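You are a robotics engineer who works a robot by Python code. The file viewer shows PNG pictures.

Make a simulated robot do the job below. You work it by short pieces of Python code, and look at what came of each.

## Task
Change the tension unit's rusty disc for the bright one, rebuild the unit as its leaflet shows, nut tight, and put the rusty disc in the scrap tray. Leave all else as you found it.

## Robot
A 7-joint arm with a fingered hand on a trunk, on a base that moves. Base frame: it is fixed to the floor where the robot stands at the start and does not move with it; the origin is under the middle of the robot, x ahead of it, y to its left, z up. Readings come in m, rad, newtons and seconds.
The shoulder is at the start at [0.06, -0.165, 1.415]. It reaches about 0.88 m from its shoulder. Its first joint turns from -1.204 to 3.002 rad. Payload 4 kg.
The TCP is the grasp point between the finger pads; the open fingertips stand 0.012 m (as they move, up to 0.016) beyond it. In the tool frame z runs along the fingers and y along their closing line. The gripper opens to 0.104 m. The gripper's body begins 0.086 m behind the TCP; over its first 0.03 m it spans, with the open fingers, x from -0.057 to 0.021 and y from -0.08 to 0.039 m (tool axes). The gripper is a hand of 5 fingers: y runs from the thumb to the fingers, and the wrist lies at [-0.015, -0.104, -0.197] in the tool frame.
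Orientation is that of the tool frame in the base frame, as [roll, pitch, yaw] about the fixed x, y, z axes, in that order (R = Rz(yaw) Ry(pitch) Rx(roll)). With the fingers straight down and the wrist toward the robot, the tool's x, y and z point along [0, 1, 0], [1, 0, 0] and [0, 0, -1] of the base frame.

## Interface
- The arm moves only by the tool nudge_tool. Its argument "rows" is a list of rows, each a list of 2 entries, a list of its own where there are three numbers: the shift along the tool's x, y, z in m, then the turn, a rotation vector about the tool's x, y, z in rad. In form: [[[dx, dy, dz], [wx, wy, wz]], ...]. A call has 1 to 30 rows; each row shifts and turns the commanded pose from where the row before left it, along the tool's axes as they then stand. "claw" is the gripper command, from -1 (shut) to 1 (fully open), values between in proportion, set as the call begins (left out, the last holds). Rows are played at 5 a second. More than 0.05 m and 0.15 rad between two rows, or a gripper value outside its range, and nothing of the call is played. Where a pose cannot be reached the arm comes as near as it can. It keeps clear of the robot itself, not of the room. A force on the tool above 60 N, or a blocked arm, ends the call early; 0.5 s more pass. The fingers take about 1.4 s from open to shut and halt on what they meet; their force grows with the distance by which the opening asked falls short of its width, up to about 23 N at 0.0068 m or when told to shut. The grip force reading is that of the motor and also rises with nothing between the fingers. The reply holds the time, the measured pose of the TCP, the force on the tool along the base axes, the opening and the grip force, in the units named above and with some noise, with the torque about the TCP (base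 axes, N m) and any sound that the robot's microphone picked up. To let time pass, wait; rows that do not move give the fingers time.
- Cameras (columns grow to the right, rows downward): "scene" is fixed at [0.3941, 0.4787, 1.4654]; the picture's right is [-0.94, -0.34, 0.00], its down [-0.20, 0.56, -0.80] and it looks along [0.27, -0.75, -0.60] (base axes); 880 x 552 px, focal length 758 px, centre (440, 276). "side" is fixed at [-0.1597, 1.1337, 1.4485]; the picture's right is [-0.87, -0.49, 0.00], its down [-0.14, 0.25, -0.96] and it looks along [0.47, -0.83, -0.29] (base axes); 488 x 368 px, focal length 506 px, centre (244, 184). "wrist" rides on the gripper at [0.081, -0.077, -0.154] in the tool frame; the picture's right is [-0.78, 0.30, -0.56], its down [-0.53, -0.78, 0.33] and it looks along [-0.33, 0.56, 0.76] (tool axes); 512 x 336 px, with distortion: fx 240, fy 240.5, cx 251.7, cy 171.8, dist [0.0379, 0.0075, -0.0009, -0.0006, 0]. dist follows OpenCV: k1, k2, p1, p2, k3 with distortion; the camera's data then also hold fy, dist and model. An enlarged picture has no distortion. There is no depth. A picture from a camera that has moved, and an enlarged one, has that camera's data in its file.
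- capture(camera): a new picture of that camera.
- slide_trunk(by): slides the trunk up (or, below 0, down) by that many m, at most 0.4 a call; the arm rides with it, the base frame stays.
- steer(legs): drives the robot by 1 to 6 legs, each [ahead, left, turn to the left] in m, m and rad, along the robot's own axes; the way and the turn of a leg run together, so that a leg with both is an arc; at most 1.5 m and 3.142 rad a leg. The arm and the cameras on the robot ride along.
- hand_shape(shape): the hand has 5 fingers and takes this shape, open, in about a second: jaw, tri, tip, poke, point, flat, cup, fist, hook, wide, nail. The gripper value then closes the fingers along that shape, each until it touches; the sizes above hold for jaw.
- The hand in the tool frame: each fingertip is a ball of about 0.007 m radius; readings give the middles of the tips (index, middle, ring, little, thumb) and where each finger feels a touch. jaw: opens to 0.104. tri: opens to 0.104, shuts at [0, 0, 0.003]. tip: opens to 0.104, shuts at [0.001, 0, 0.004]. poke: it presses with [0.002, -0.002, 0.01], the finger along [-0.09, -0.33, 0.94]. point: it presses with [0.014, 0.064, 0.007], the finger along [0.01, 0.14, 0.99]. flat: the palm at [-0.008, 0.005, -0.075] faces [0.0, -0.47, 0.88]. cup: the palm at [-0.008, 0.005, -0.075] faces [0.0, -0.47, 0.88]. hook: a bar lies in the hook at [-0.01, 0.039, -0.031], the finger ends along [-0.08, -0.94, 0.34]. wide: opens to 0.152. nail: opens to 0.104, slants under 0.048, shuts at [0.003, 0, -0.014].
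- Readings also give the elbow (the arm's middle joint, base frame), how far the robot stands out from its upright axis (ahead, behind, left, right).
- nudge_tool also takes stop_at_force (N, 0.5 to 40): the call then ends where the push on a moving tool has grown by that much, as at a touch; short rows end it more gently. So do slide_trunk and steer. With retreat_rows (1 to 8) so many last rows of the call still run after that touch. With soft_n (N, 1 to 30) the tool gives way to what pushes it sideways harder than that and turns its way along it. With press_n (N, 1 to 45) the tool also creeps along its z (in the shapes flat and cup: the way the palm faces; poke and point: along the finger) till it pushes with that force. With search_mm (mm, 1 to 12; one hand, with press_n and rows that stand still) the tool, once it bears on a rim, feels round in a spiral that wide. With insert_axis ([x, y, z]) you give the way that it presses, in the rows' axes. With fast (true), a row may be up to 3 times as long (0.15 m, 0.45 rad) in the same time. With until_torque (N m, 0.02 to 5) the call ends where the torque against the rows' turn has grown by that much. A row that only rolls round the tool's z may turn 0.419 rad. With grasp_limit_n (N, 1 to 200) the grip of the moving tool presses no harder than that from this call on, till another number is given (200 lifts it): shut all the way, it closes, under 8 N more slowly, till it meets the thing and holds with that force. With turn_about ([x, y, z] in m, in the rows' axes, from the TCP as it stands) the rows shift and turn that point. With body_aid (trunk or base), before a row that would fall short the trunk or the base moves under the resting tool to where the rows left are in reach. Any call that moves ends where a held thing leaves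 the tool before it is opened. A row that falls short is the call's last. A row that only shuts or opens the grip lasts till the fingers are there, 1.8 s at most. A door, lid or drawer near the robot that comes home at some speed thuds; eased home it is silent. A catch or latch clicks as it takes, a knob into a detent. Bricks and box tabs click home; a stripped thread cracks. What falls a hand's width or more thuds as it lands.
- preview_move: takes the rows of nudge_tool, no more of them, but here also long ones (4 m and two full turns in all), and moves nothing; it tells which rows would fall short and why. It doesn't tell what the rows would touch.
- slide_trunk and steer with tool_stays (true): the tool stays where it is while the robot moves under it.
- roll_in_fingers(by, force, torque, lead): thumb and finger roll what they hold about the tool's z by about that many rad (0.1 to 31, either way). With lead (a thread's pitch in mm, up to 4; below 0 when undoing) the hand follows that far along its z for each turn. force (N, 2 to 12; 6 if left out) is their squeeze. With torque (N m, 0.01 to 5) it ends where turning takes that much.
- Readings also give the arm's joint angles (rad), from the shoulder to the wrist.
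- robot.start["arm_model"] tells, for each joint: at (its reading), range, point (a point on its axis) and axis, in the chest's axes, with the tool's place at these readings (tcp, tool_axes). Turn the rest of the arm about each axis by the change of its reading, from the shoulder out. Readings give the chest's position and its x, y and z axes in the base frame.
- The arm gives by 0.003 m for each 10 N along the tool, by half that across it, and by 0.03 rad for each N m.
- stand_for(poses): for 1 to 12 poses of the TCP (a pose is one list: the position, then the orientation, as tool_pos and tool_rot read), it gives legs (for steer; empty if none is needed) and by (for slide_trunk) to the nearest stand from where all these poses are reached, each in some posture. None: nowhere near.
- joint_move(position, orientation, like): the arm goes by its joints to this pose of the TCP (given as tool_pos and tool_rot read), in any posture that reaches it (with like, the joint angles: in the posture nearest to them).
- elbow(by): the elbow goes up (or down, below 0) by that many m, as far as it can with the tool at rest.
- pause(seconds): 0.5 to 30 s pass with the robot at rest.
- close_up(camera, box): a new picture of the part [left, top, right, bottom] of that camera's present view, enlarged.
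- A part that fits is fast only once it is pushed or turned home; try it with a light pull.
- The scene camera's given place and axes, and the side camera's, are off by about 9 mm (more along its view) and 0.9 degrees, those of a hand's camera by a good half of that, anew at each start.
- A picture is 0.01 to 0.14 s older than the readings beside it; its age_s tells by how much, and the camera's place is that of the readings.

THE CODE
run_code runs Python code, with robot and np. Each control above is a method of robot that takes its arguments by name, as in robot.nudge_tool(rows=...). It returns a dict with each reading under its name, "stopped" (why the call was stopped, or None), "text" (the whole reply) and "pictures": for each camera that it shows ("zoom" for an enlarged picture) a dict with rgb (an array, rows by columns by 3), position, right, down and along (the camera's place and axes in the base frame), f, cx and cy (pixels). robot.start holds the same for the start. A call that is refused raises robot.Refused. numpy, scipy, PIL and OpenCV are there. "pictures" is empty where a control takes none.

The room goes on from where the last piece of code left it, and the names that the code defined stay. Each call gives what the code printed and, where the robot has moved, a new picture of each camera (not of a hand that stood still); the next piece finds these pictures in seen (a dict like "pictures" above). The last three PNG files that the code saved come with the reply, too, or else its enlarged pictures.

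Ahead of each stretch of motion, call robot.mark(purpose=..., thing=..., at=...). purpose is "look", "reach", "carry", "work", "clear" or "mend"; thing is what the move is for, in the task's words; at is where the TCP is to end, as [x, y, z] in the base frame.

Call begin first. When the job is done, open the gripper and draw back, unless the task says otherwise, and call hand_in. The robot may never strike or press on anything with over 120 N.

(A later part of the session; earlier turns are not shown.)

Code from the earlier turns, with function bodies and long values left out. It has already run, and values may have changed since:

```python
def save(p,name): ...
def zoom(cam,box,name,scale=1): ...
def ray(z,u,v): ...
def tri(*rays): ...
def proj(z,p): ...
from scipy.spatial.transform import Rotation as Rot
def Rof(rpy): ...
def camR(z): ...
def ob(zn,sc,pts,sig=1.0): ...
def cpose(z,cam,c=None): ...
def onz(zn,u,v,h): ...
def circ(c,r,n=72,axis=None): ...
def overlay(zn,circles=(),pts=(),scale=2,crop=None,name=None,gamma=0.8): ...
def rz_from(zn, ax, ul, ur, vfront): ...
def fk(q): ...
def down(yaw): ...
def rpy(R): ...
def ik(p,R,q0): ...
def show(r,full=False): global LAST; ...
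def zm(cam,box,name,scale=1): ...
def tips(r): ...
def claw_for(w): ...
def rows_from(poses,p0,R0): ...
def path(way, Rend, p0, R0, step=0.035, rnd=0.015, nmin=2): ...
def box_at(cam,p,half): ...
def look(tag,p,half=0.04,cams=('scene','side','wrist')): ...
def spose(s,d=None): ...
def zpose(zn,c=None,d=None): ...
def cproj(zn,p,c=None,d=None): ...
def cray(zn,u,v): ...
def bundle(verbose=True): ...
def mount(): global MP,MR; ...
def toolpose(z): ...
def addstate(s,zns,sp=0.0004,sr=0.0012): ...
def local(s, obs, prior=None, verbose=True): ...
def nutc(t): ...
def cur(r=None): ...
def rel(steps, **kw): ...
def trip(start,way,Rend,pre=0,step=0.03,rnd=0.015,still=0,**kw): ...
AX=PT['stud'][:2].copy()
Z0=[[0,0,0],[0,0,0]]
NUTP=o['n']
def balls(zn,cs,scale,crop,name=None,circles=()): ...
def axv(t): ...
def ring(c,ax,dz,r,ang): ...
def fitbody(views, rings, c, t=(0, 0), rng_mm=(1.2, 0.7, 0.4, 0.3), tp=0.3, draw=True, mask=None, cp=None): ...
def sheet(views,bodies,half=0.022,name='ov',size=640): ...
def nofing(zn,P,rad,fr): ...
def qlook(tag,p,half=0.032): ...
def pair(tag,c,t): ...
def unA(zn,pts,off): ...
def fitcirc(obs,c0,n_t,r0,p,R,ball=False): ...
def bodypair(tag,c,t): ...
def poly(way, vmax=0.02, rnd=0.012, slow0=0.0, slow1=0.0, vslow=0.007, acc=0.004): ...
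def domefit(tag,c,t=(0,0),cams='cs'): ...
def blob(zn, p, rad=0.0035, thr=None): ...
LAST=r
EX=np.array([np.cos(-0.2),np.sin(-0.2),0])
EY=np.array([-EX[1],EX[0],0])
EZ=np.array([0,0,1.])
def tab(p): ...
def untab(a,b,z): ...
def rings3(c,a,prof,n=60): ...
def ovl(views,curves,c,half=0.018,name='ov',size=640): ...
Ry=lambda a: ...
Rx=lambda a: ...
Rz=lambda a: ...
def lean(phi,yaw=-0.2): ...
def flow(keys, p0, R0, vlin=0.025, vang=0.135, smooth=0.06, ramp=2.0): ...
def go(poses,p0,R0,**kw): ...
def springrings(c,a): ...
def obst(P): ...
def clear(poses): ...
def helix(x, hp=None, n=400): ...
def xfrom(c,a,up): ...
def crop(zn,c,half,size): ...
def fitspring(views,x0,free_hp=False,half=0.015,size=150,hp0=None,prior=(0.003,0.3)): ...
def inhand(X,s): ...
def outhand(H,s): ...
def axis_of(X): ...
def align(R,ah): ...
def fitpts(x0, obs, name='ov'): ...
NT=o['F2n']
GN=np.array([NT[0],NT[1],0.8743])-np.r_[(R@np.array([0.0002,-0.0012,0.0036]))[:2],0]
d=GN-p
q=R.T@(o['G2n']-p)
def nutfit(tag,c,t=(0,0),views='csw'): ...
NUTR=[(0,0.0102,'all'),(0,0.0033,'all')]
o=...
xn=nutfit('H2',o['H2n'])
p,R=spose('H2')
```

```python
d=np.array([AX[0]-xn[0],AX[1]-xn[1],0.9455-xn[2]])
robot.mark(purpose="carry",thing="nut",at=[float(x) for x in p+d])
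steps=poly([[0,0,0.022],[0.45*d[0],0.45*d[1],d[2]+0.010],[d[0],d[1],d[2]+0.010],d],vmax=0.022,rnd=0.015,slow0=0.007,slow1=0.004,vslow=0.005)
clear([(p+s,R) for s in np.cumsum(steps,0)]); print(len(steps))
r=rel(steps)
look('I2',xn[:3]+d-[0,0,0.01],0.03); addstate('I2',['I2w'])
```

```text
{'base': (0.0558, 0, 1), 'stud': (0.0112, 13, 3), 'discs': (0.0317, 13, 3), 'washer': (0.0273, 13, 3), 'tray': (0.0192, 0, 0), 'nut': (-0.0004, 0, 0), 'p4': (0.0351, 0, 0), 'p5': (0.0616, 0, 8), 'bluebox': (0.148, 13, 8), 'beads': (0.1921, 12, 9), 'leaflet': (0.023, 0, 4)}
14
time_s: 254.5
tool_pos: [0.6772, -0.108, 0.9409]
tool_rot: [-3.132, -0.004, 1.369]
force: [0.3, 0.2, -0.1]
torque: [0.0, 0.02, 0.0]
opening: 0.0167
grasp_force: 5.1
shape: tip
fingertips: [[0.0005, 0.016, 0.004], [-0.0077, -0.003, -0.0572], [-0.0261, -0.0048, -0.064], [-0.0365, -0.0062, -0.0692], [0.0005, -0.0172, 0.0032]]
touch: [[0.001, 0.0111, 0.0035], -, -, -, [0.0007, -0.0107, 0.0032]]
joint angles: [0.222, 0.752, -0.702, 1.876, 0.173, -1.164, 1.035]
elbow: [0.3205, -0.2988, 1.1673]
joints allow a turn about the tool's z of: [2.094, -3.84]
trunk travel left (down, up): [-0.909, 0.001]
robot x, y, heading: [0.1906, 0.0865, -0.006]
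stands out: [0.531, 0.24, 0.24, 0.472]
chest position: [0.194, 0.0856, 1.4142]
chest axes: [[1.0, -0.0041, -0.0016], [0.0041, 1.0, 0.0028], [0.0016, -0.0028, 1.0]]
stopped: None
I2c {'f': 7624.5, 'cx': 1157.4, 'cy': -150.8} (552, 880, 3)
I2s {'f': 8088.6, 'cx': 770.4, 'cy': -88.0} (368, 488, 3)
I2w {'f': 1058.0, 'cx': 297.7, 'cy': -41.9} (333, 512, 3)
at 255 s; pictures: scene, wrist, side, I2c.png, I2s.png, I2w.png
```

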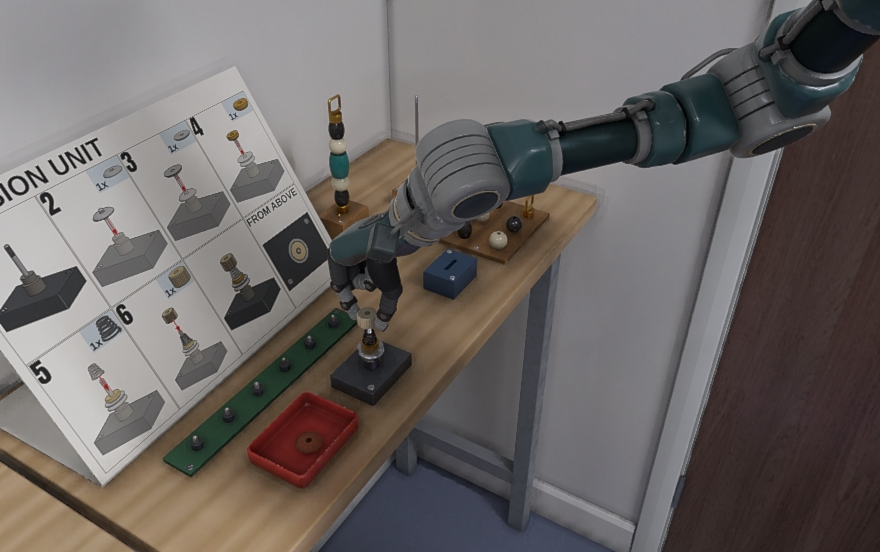

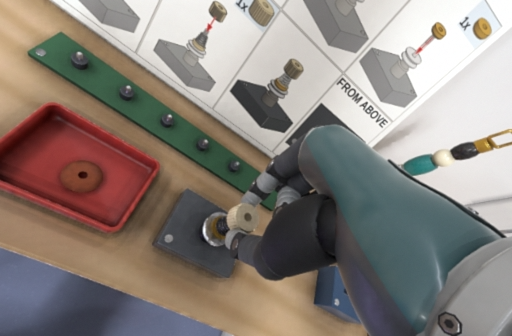

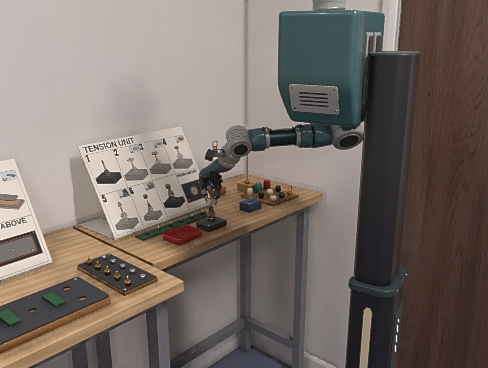

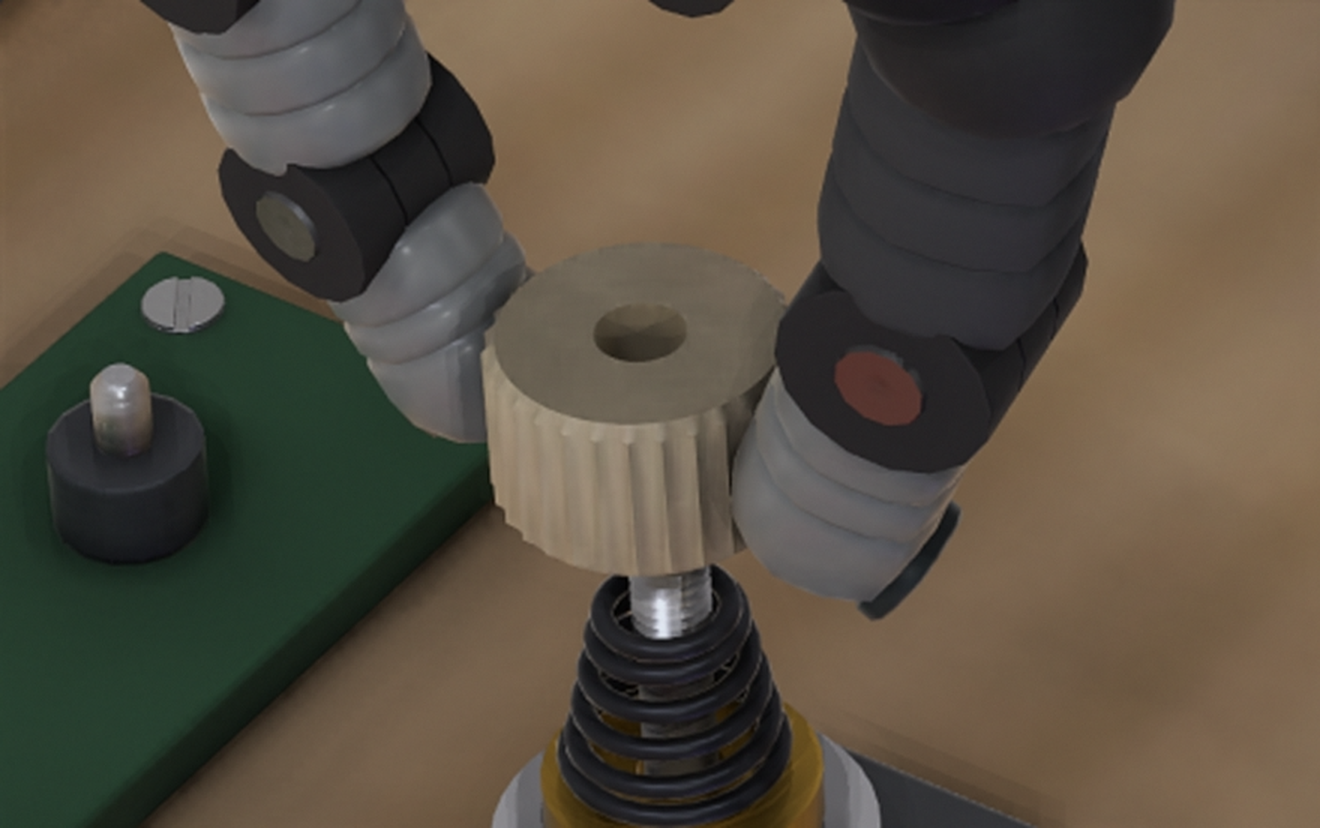

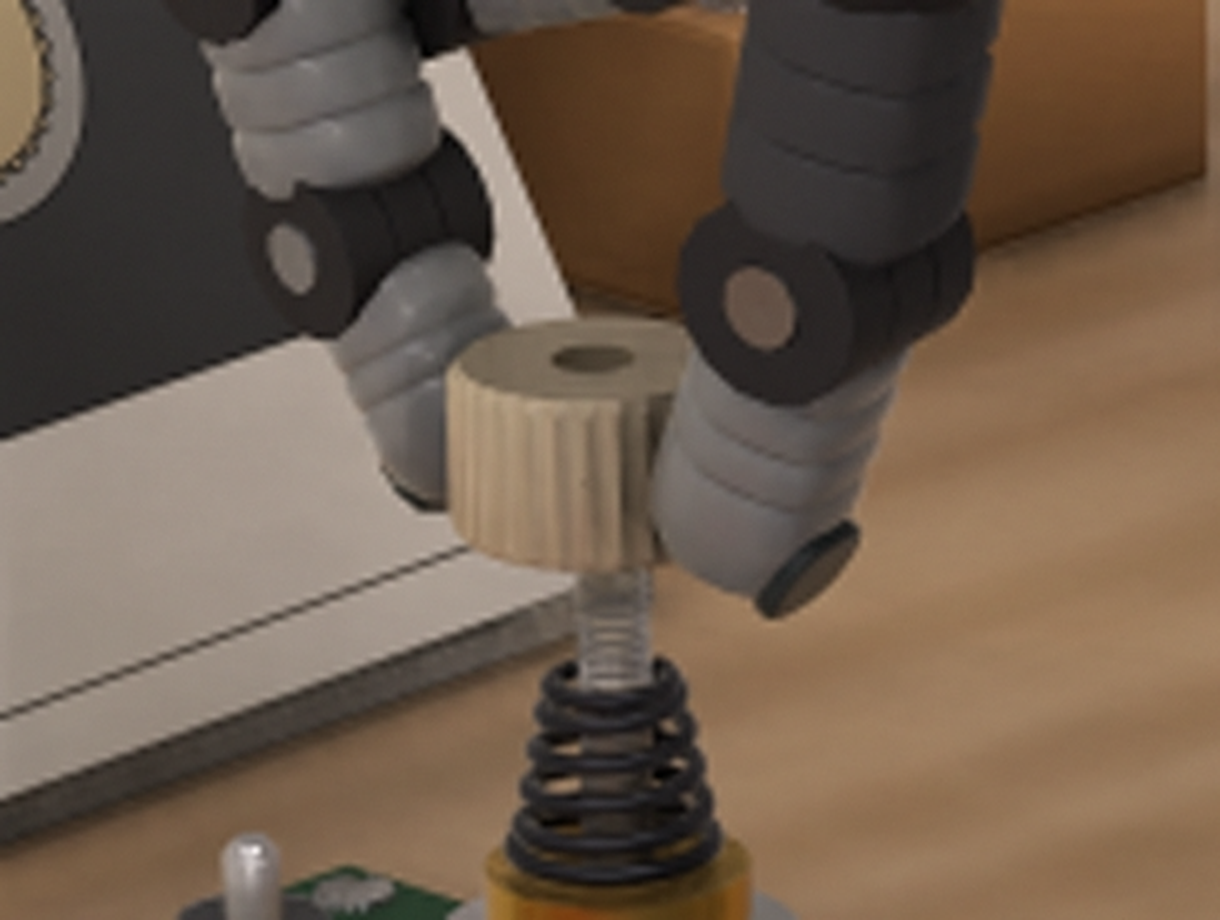

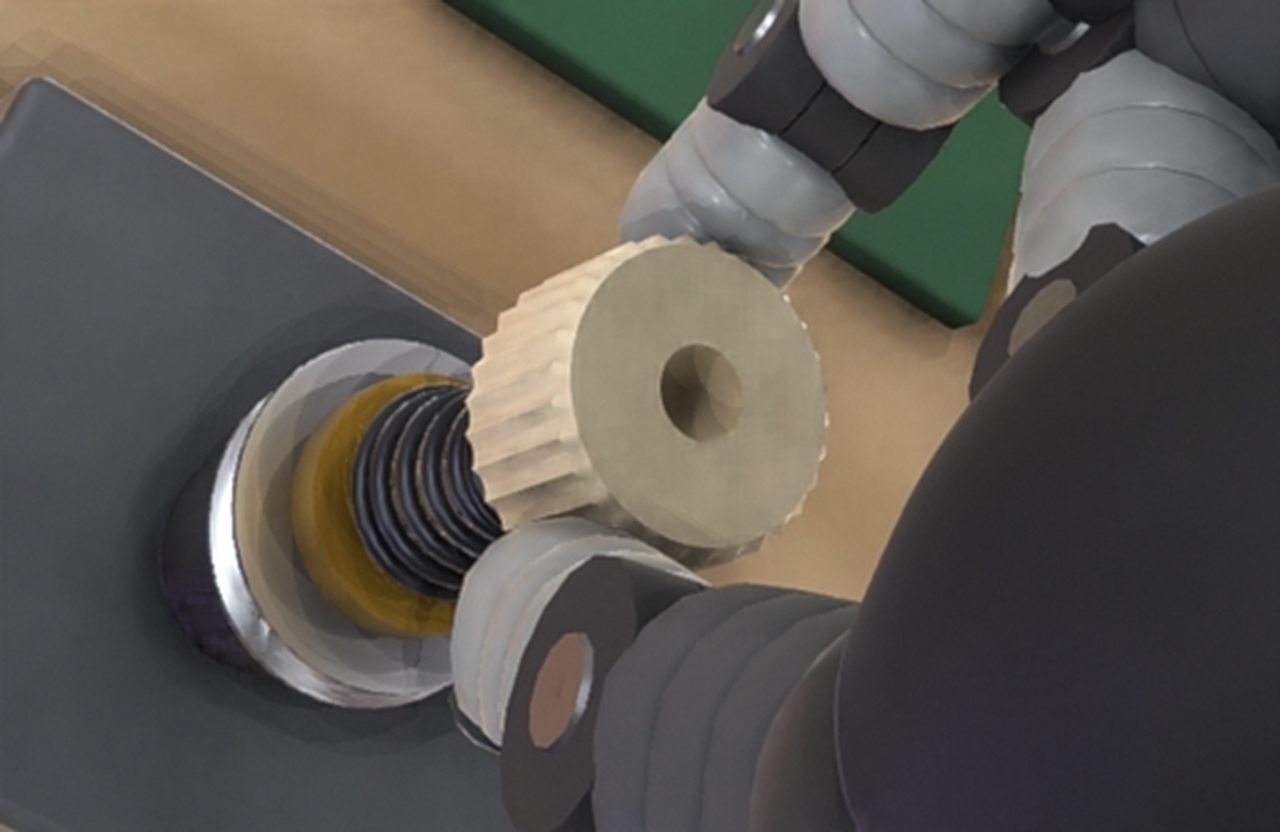

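```python
o=local('I2',{'I2w':(2.5,{'I2n':(701,392),'I2hi':(757,27),'I2ht':(559,690)}),'I2c':(1.5,{'I2n':(640,333),'I2ht':(879,384),'I2hi':(286,227),'p6':(120,374)}),'I2s':(2.5,{'I2n':(593,358),'I2ht':(759,308),'I2hi':(293,259)})})
xn=nutfit('I2',o['I2n']); p,R=spose('I2'); bot=xn[:3]-0.014*axv(xn[3:])
print(R.T@(xn[:3]-p),R.T@axv(xn[3:]),'bottom',tab(bot),'hand',tab(p),'tool z',R[:,2])
```

```text
hand [ 0.6769 -0.1067  0.9417] off [-0.0007 -0.0004  0.0006  0.0002 -0.0001  0.0004] res [-0.5  1.1  0.1 -1.3  0.5  0.3 -0.3 -0.8 -0.4  0.6  0.9  0.1 -1.2 -0.1
 -0.6  0.7  0.2 -0.5 -0.2  0.3]
I2hi [ 0.704  -0.1042  0.9488] tool [ 0.0079  0.026  -0.0073]
I2ht [ 0.653  -0.0931  0.9565] tool [ 0.0086 -0.0263 -0.0145]
I2n [ 0.6778 -0.1068  0.9442] tool [ 0.      0.0009 -0.0025]
fit c [ 0.6778 -0.1068  0.9442] tilt [-0.001   0.0206] inliers 490 / 649
[ 0.0001  0.0009 -0.0025] [ 0.0256 -0.0157 -0.9995] bottom [0.0002 0.0014 0.9302] hand [-0.0007  0.0016  0.9417] tool z [-0.0094  0.0077 -0.9999]
at 255 s; pictures: ovI2.png
```

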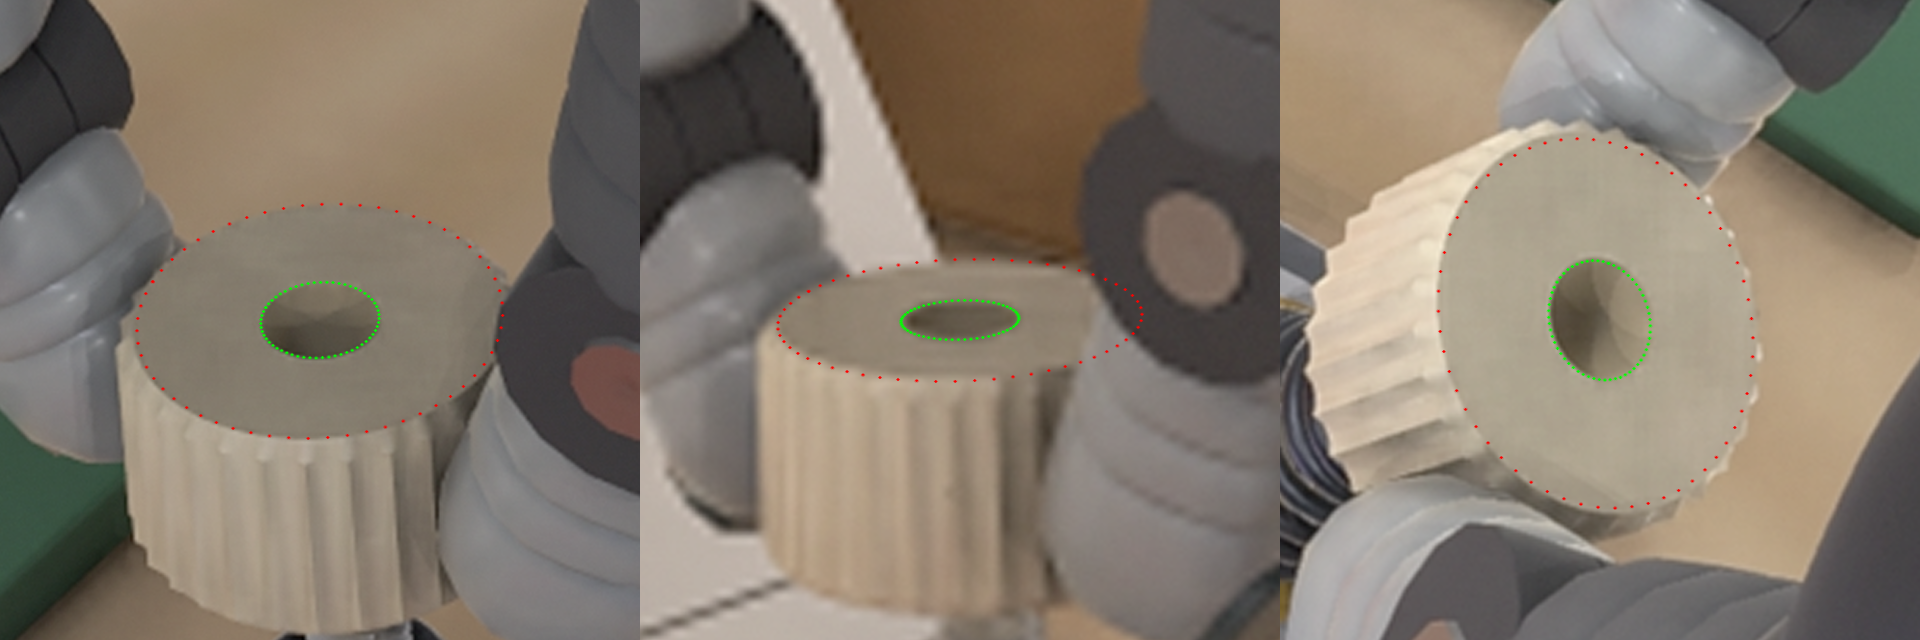

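```python
w=np.cross(R[:,2],-EZ)*0.7+np.array([0.008,0,0]); Rn=Rot.from_rotvec(w).as_matrix()@R
bh=R.T@(bot-p); pn=untab(0,-0.0001,0.9283)-Rn@bh; print(w,pn-p,Rn[:,2],Rn@R.T@axv(xn[3:]))
r=go(flow([(pn,Rn)],p,R,vlin=0.0015,ramp=0.3),p,R,stop_at_force=2.5)
qlook('J2',untab(0,0,0.935),0.03)
xn=fitbody(['J2c','J2s'],NUTR,untab(0,0,0.9422),xn[3:],rng_mm=(1.5,0.8,0.4,0.25)); sheet(['J2c','J2s','J2w'],[(xn,NUTR)],half=0.018,name='ovJ2'); bot=xn[:3]-0.014*axv(xn[3:]); print('bottom',tab(bot))
```

```text
[ 0.0026 -0.0066  0.    ] [-0.0006 -0.0014 -0.0019] [-0.0028  0.0103 -0.9999] [-0.0075  0.0179  0.9998]
time_s: 255.2
tool_pos: [0.6759, -0.1097, 0.9389]
tool_rot: [3.137, -0.003, 1.371]
force: [0.4, -0.3, -0.8]
torque: [-0.01, 0.01, 0.02]
opening: 0.0173
grasp_force: 5.5
shape: tip
fingertips: [[0.0005, 0.016, 0.004], [-0.0077, -0.003, -0.0572], [-0.0261, -0.0048, -0.064], [-0.0365, -0.0062, -0.0692], [0.0002, -0.0163, 0.0032]]
touch: [[0.0015, 0.0111, 0.0043], -, -, -, [-0.0005, -0.0106, 0.0027]]
joint angles: [0.222, 0.763, -0.717, 1.878, 0.155, -1.15, 1.056]
elbow: [0.3206, -0.3023, 1.1676]
joints allow a turn about the tool's z of: [2.094, -3.84]
trunk travel left (down, up): [-0.909, 0.001]
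robot x, y, heading: [0.1906, 0.0865, -0.006]
stands out: [0.53, 0.24, 0.24, 0.475]
chest position: [0.1939, 0.0855, 1.4143]
chest axes: [[1.0, -0.0041, -0.0015], [0.0041, 1.0, 0.0028], [0.0015, -0.0028, 1.0]]
aim [ 0.6763 -0.1081  0.9398] stopped None
fit c [ 0.6767 -0.1085  0.9425] tilt [-0.0015  0.0218] inliers 389 / 437
bottom [-0.0005 -0.0005  0.9285]
at 255 s; pictures: scene, wrist, side, ovJ2.png
```

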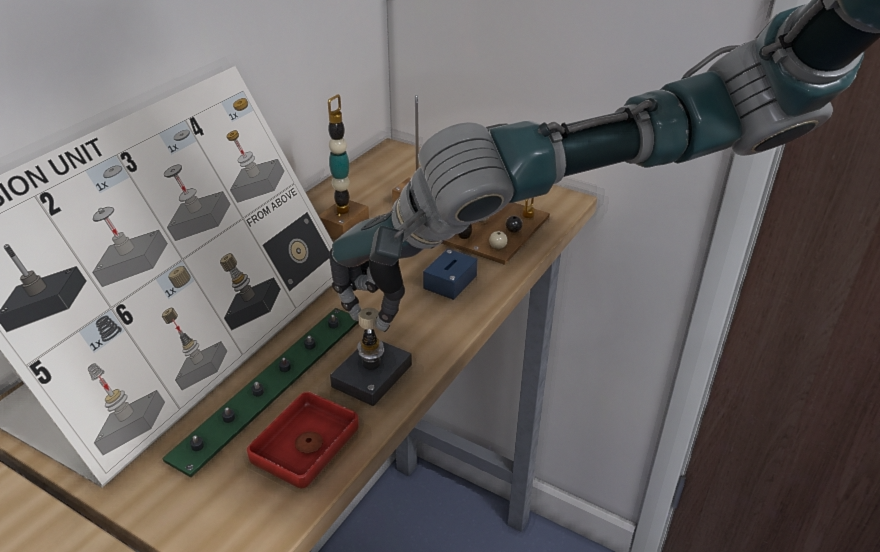

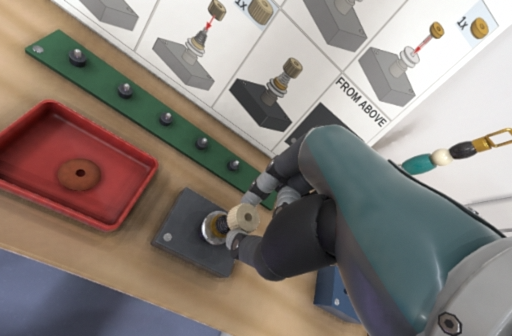

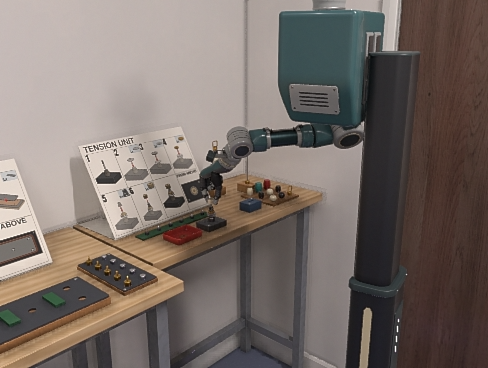

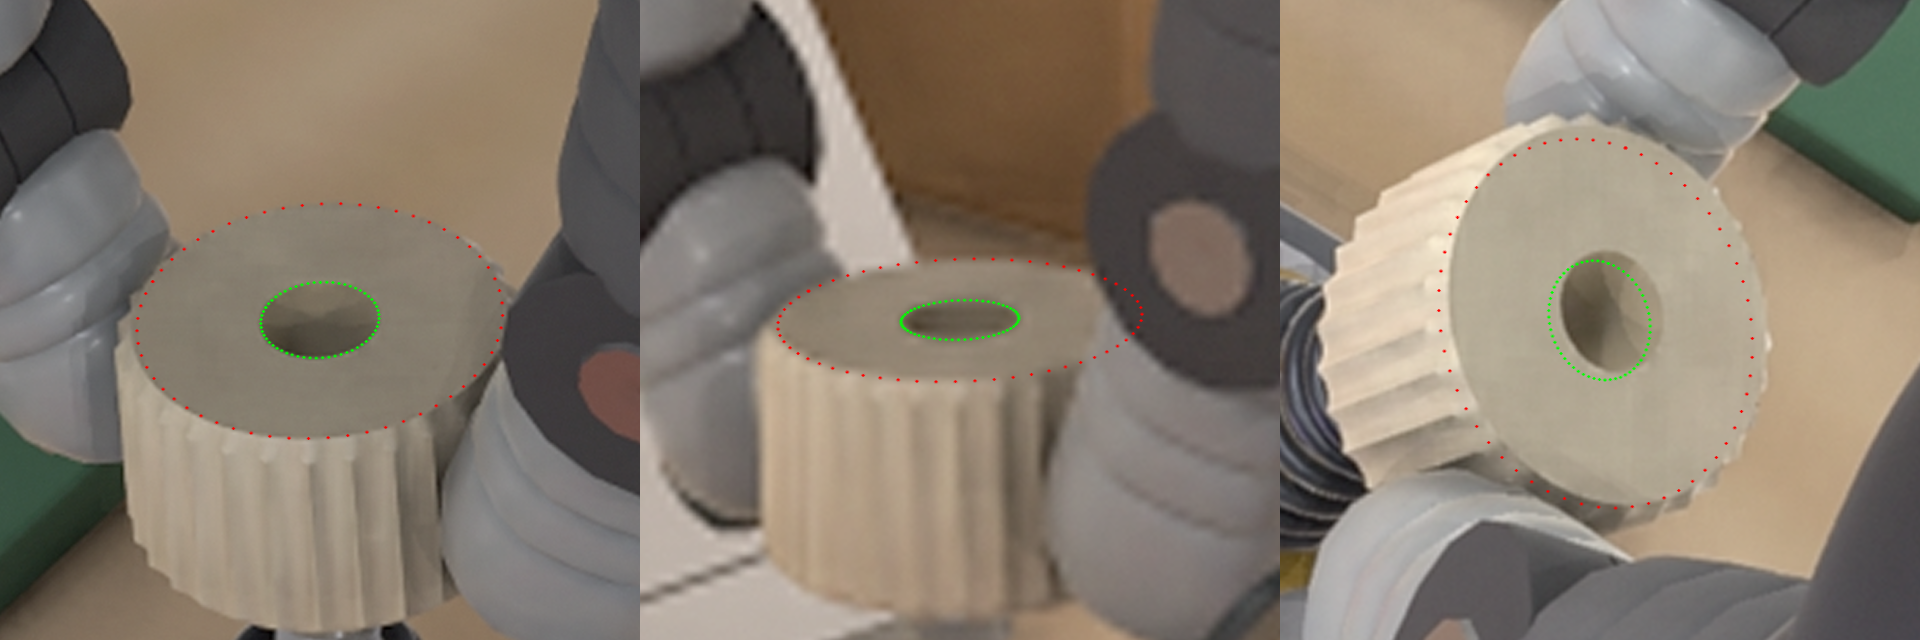

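```python
robot.mark(purpose="carry",thing="nut",at=[0.6768,-0.1084,0.9325])
r=rel([0.0004*EX+0.0004*EY-0.001*EZ]+[[0,0,-0.0013]]*5,stop_at_force=3)
look('K2',untab(0,0,0.927),0.03); addstate('K2',['K2w'])
xn=fitbody(['K2c','K2s'],NUTR,untab(0,0,LAST['tool_pos'][2]+0.0035),xn[3:],rng_mm=(2,1.2,0.6,0.3)); sheet(['K2c','K2s','K2w'],[(xn,NUTR)],half=0.018,name='ovK2'); bot=xn[:3]-0.014*axv(xn[3:]); print('bottom',tab(bot))
```

```text
time_s: 256.8
tool_pos: [0.6771, -0.1079, 0.9327]
tool_rot: [3.138, -0.003, 1.371]
force: [-0.4, 0.8, 2.0]
torque: [-0.01, 0.02, 0.0]
opening: 0.0173
grasp_force: 4.7
shape: tip
fingertips: [[0.0005, 0.016, 0.004], [-0.0077, -0.003, -0.0572], [-0.0261, -0.0048, -0.064], [-0.0365, -0.0062, -0.0692], [0.0002, -0.0163, 0.0032]]
touch: [[0.0013, 0.0108, 0.0038], -, -, -, [-0.0015, -0.0112, 0.0036]]
joint angles: [0.22, 0.752, -0.721, 1.854, 0.148, -1.134, 1.054]
elbow: [0.3206, -0.2997, 1.1643]
joints allow a turn about the tool's z of: [3.491, -3.84]
trunk travel left (down, up): [-0.909, 0.001]
robot x, y, heading: [0.1906, 0.0865, -0.006]
stands out: [0.531, 0.24, 0.24, 0.472]
chest position: [0.1931, 0.0851, 1.4136]
chest axes: [[1.0, -0.0041, -0.0011], [0.0041, 1.0, 0.0027], [0.0011, -0.0027, 1.0]]
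stopped: None
K2c {'f': 7680.4, 'cx': 1158.6, 'cy': -214.7} (552, 880, 3)
K2s {'f': 8088.6, 'cx': 769.6, 'cy': -128.8} (368, 488, 3)
K2w {'f': 1061.4, 'cx': 298.1, 'cy': -43.1} (333, 512, 3)
fit c [ 0.6773 -0.1083  0.936 ] tilt [-0.0103  0.0189] inliers 371 / 439
bottom [ 0.0001 -0.0001  0.922 ]
at 257 s; pictures: scene, wrist, side, K2s.png, K2w.png, ovK2.png
```

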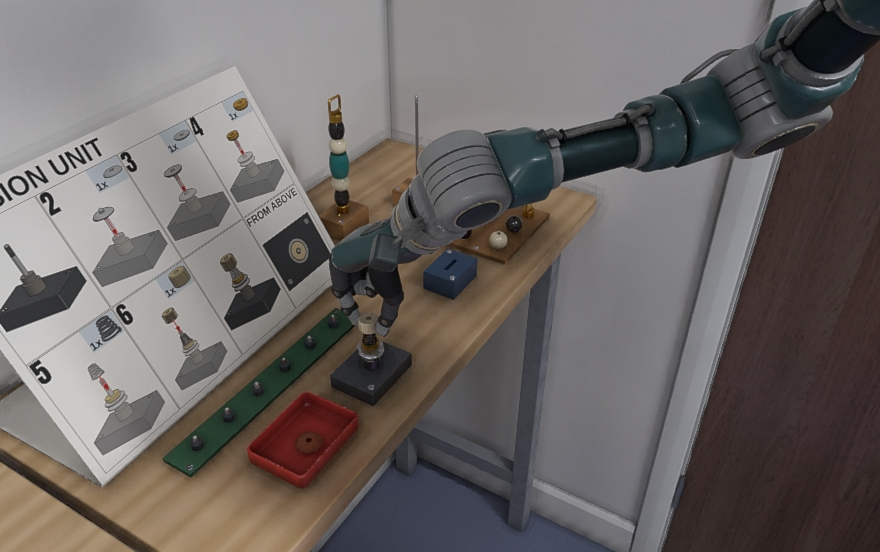

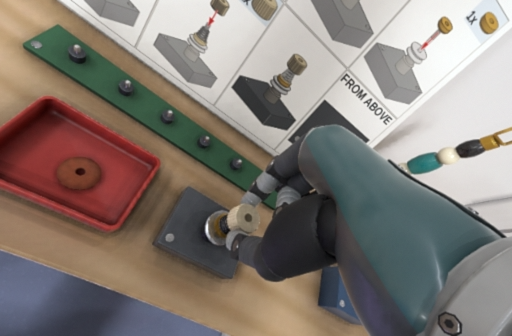

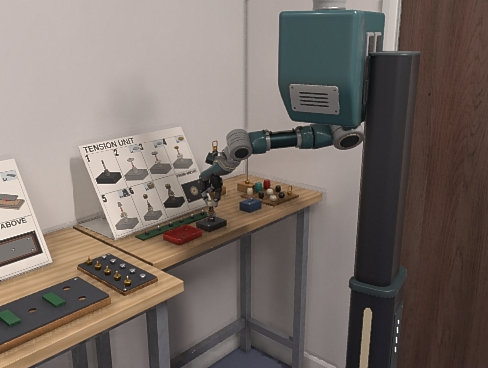

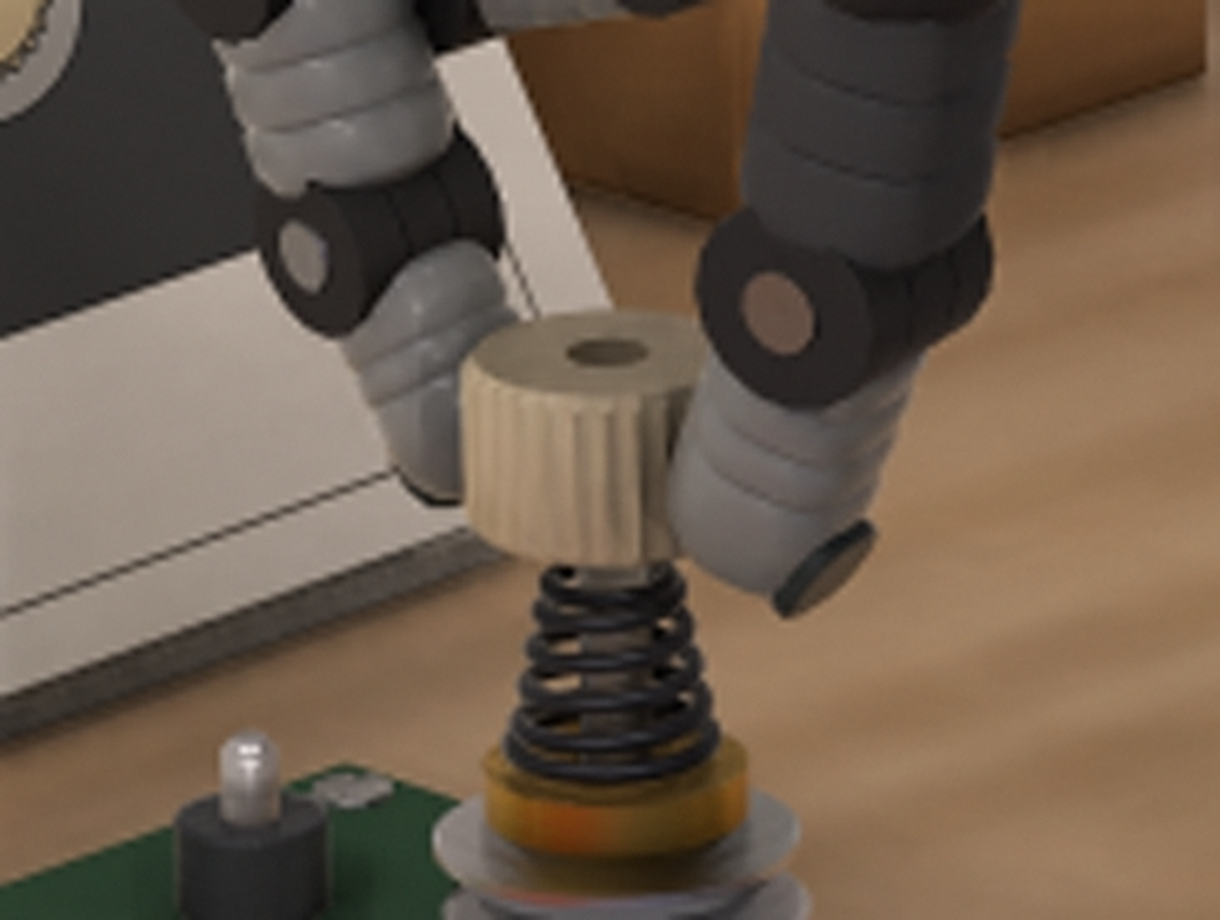

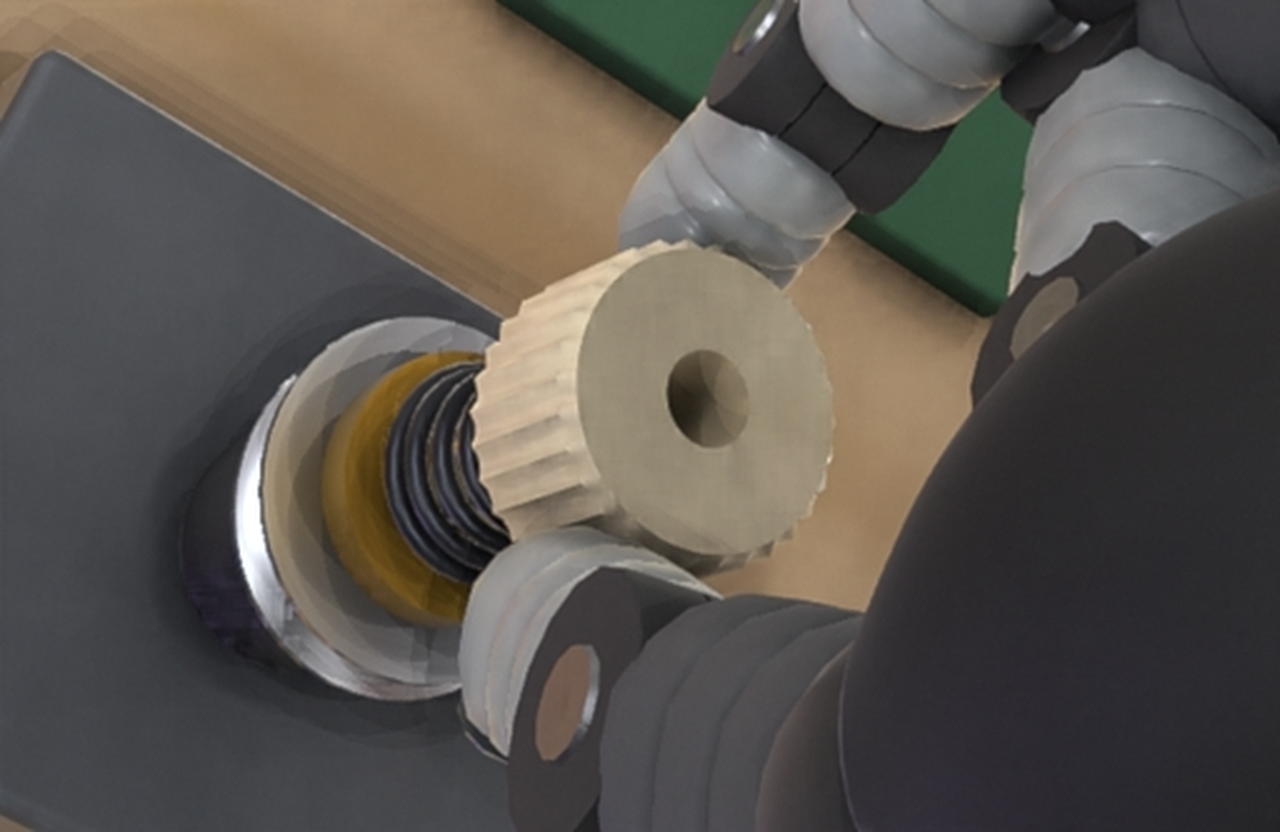

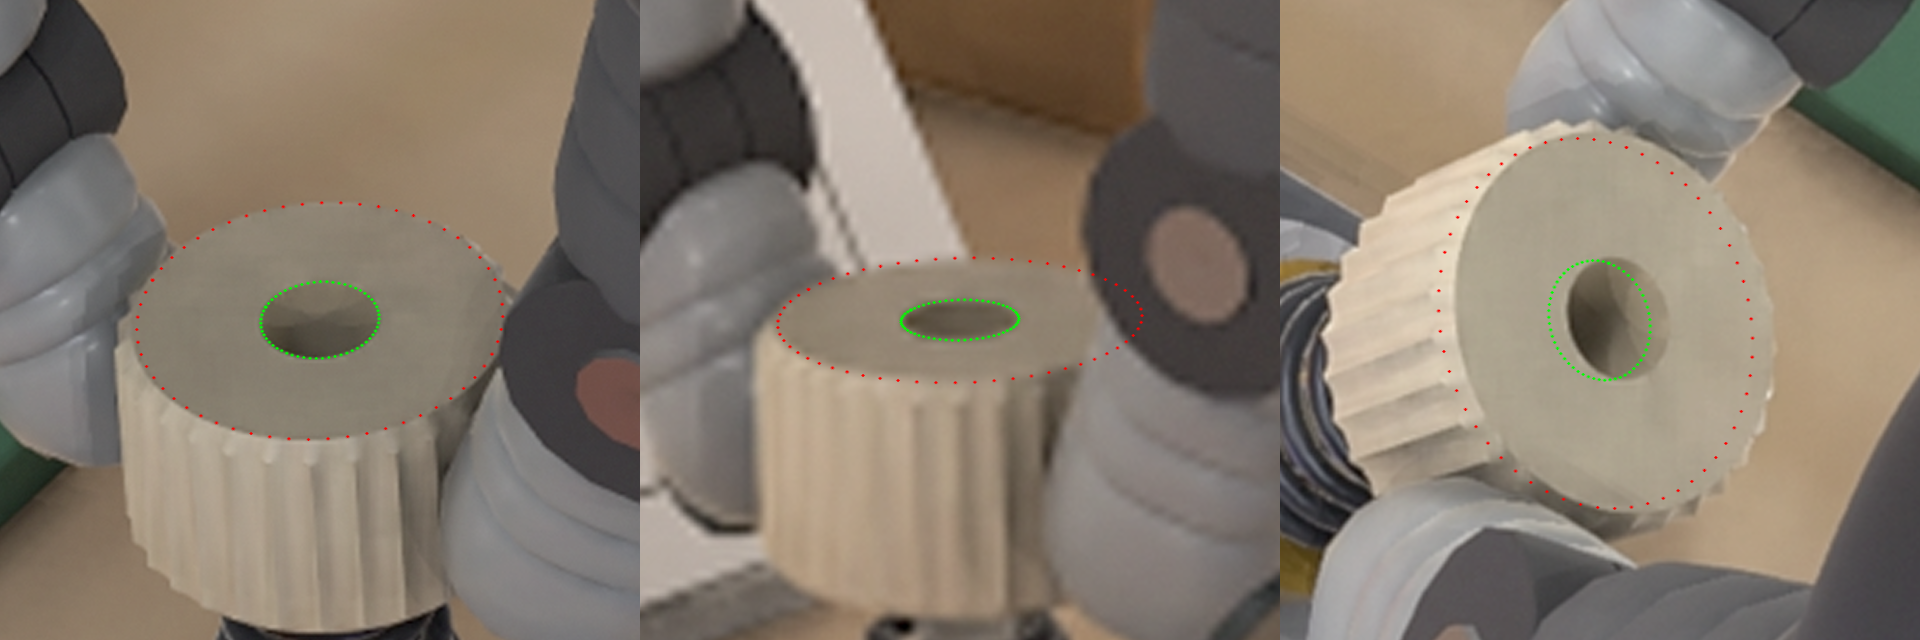

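```python
robot.mark(purpose="work",thing="nut",at=[0.677,-0.1084,0.9287])
r=show(robot.nudge_tool(rows=[Z0],grasp_limit_n=12))
r=show(robot.roll_in_fingers(by=31,force=9,torque=0.15,lead=1.0))
look('L2',untab(0,0,0.922),0.03); addstate('L2',['L2w'])
```

```text
time_s: 257.5
tool_pos: [0.6773, -0.1079, 0.9324]
tool_rot: [3.138, -0.003, 1.369]
force: [-1.1, 0.0, 1.1]
mean force: [-1.09, 0.3, 1.34]
torque: [-0.03, 0.03, 0.01]
opening: 0.0181
grasp_force: 11.7
shape: tip
fingertips: [[0.0001, 0.0149, 0.0048], [-0.0083, -0.0033, -0.058], [-0.0249, -0.0042, -0.0654], [-0.0371, -0.0063, -0.0698], [0.0002, -0.0163, 0.0032]]
touch: [[0.001, 0.0096, 0.0042], -, -, -, [-0.0011, -0.0113, 0.0025]]
joint angles: [0.22, 0.752, -0.721, 1.854, 0.148, -1.134, 1.054]
elbow: [0.3206, -0.2997, 1.1643]
joints allow a turn about the tool's z of: [3.491, -3.84]
trunk travel left (down, up): [-0.909, 0.001]
robot x, y, heading: [0.1906, 0.0865, -0.006]
stands out: [0.531, 0.24, 0.24, 0.472]
chest position: [0.1934, 0.0851, 1.4136]
chest axes: [[1.0, -0.0041, -0.0013], [0.0041, 1.0, 0.0027], [0.0013, -0.0027, 1.0]]
time_s: 327.2
tool_pos: [0.6776, -0.1088, 0.928]
tool_rot: [-3.138, -0.01, 1.33]
force: [0.3, 0.6, -0.6]
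mean force: [0.31, 0.31, -0.18]
torque: [0.03, -0.01, 0.04]
opening: 0.0284
grasp_force: 0.0
shape: tip
fingertips: [[-0.0003, 0.0208, 0.0046], [-0.0088, -0.0034, -0.0469], [-0.0243, -0.007, -0.0558], [-0.0367, -0.0077, -0.0625], [-0.0004, -0.0219, 0.003]]
joint angles: [0.175, 0.696, -0.649, 1.841, 0.117, -1.155, 1.031]
elbow: [0.3119, -0.285, 1.1509]
trunk travel left (down, up): [-0.909, 0.001]
robot x, y, heading: [0.1906, 0.0865, -0.006]
stands out: [0.535, 0.24, 0.24, 0.458]
chest position: [0.1933, 0.0871, 1.4144]
chest axes: [[1.0, -0.0041, -0.0016], [0.0041, 1.0, 0.0027], [0.0016, -0.0027, 1.0]]
fingers rolled: 21.468
strokes: 28
stopped: the twist at the wrist rose to the torque asked for
L2c {'f': 7708.7, 'cx': 1158.7, 'cy': -252.1} (552, 880, 3)
L2s {'f': 8088.6, 'cx': 768.8, 'cy': -152.8} (368, 488, 3)
L2w {'f': 1058.0, 'cx': 303.3, 'cy': -43.9} (333, 512, 3)
at 327 s; pictures: scene, wrist, side, L2c.png, L2s.png, L2w.png
```

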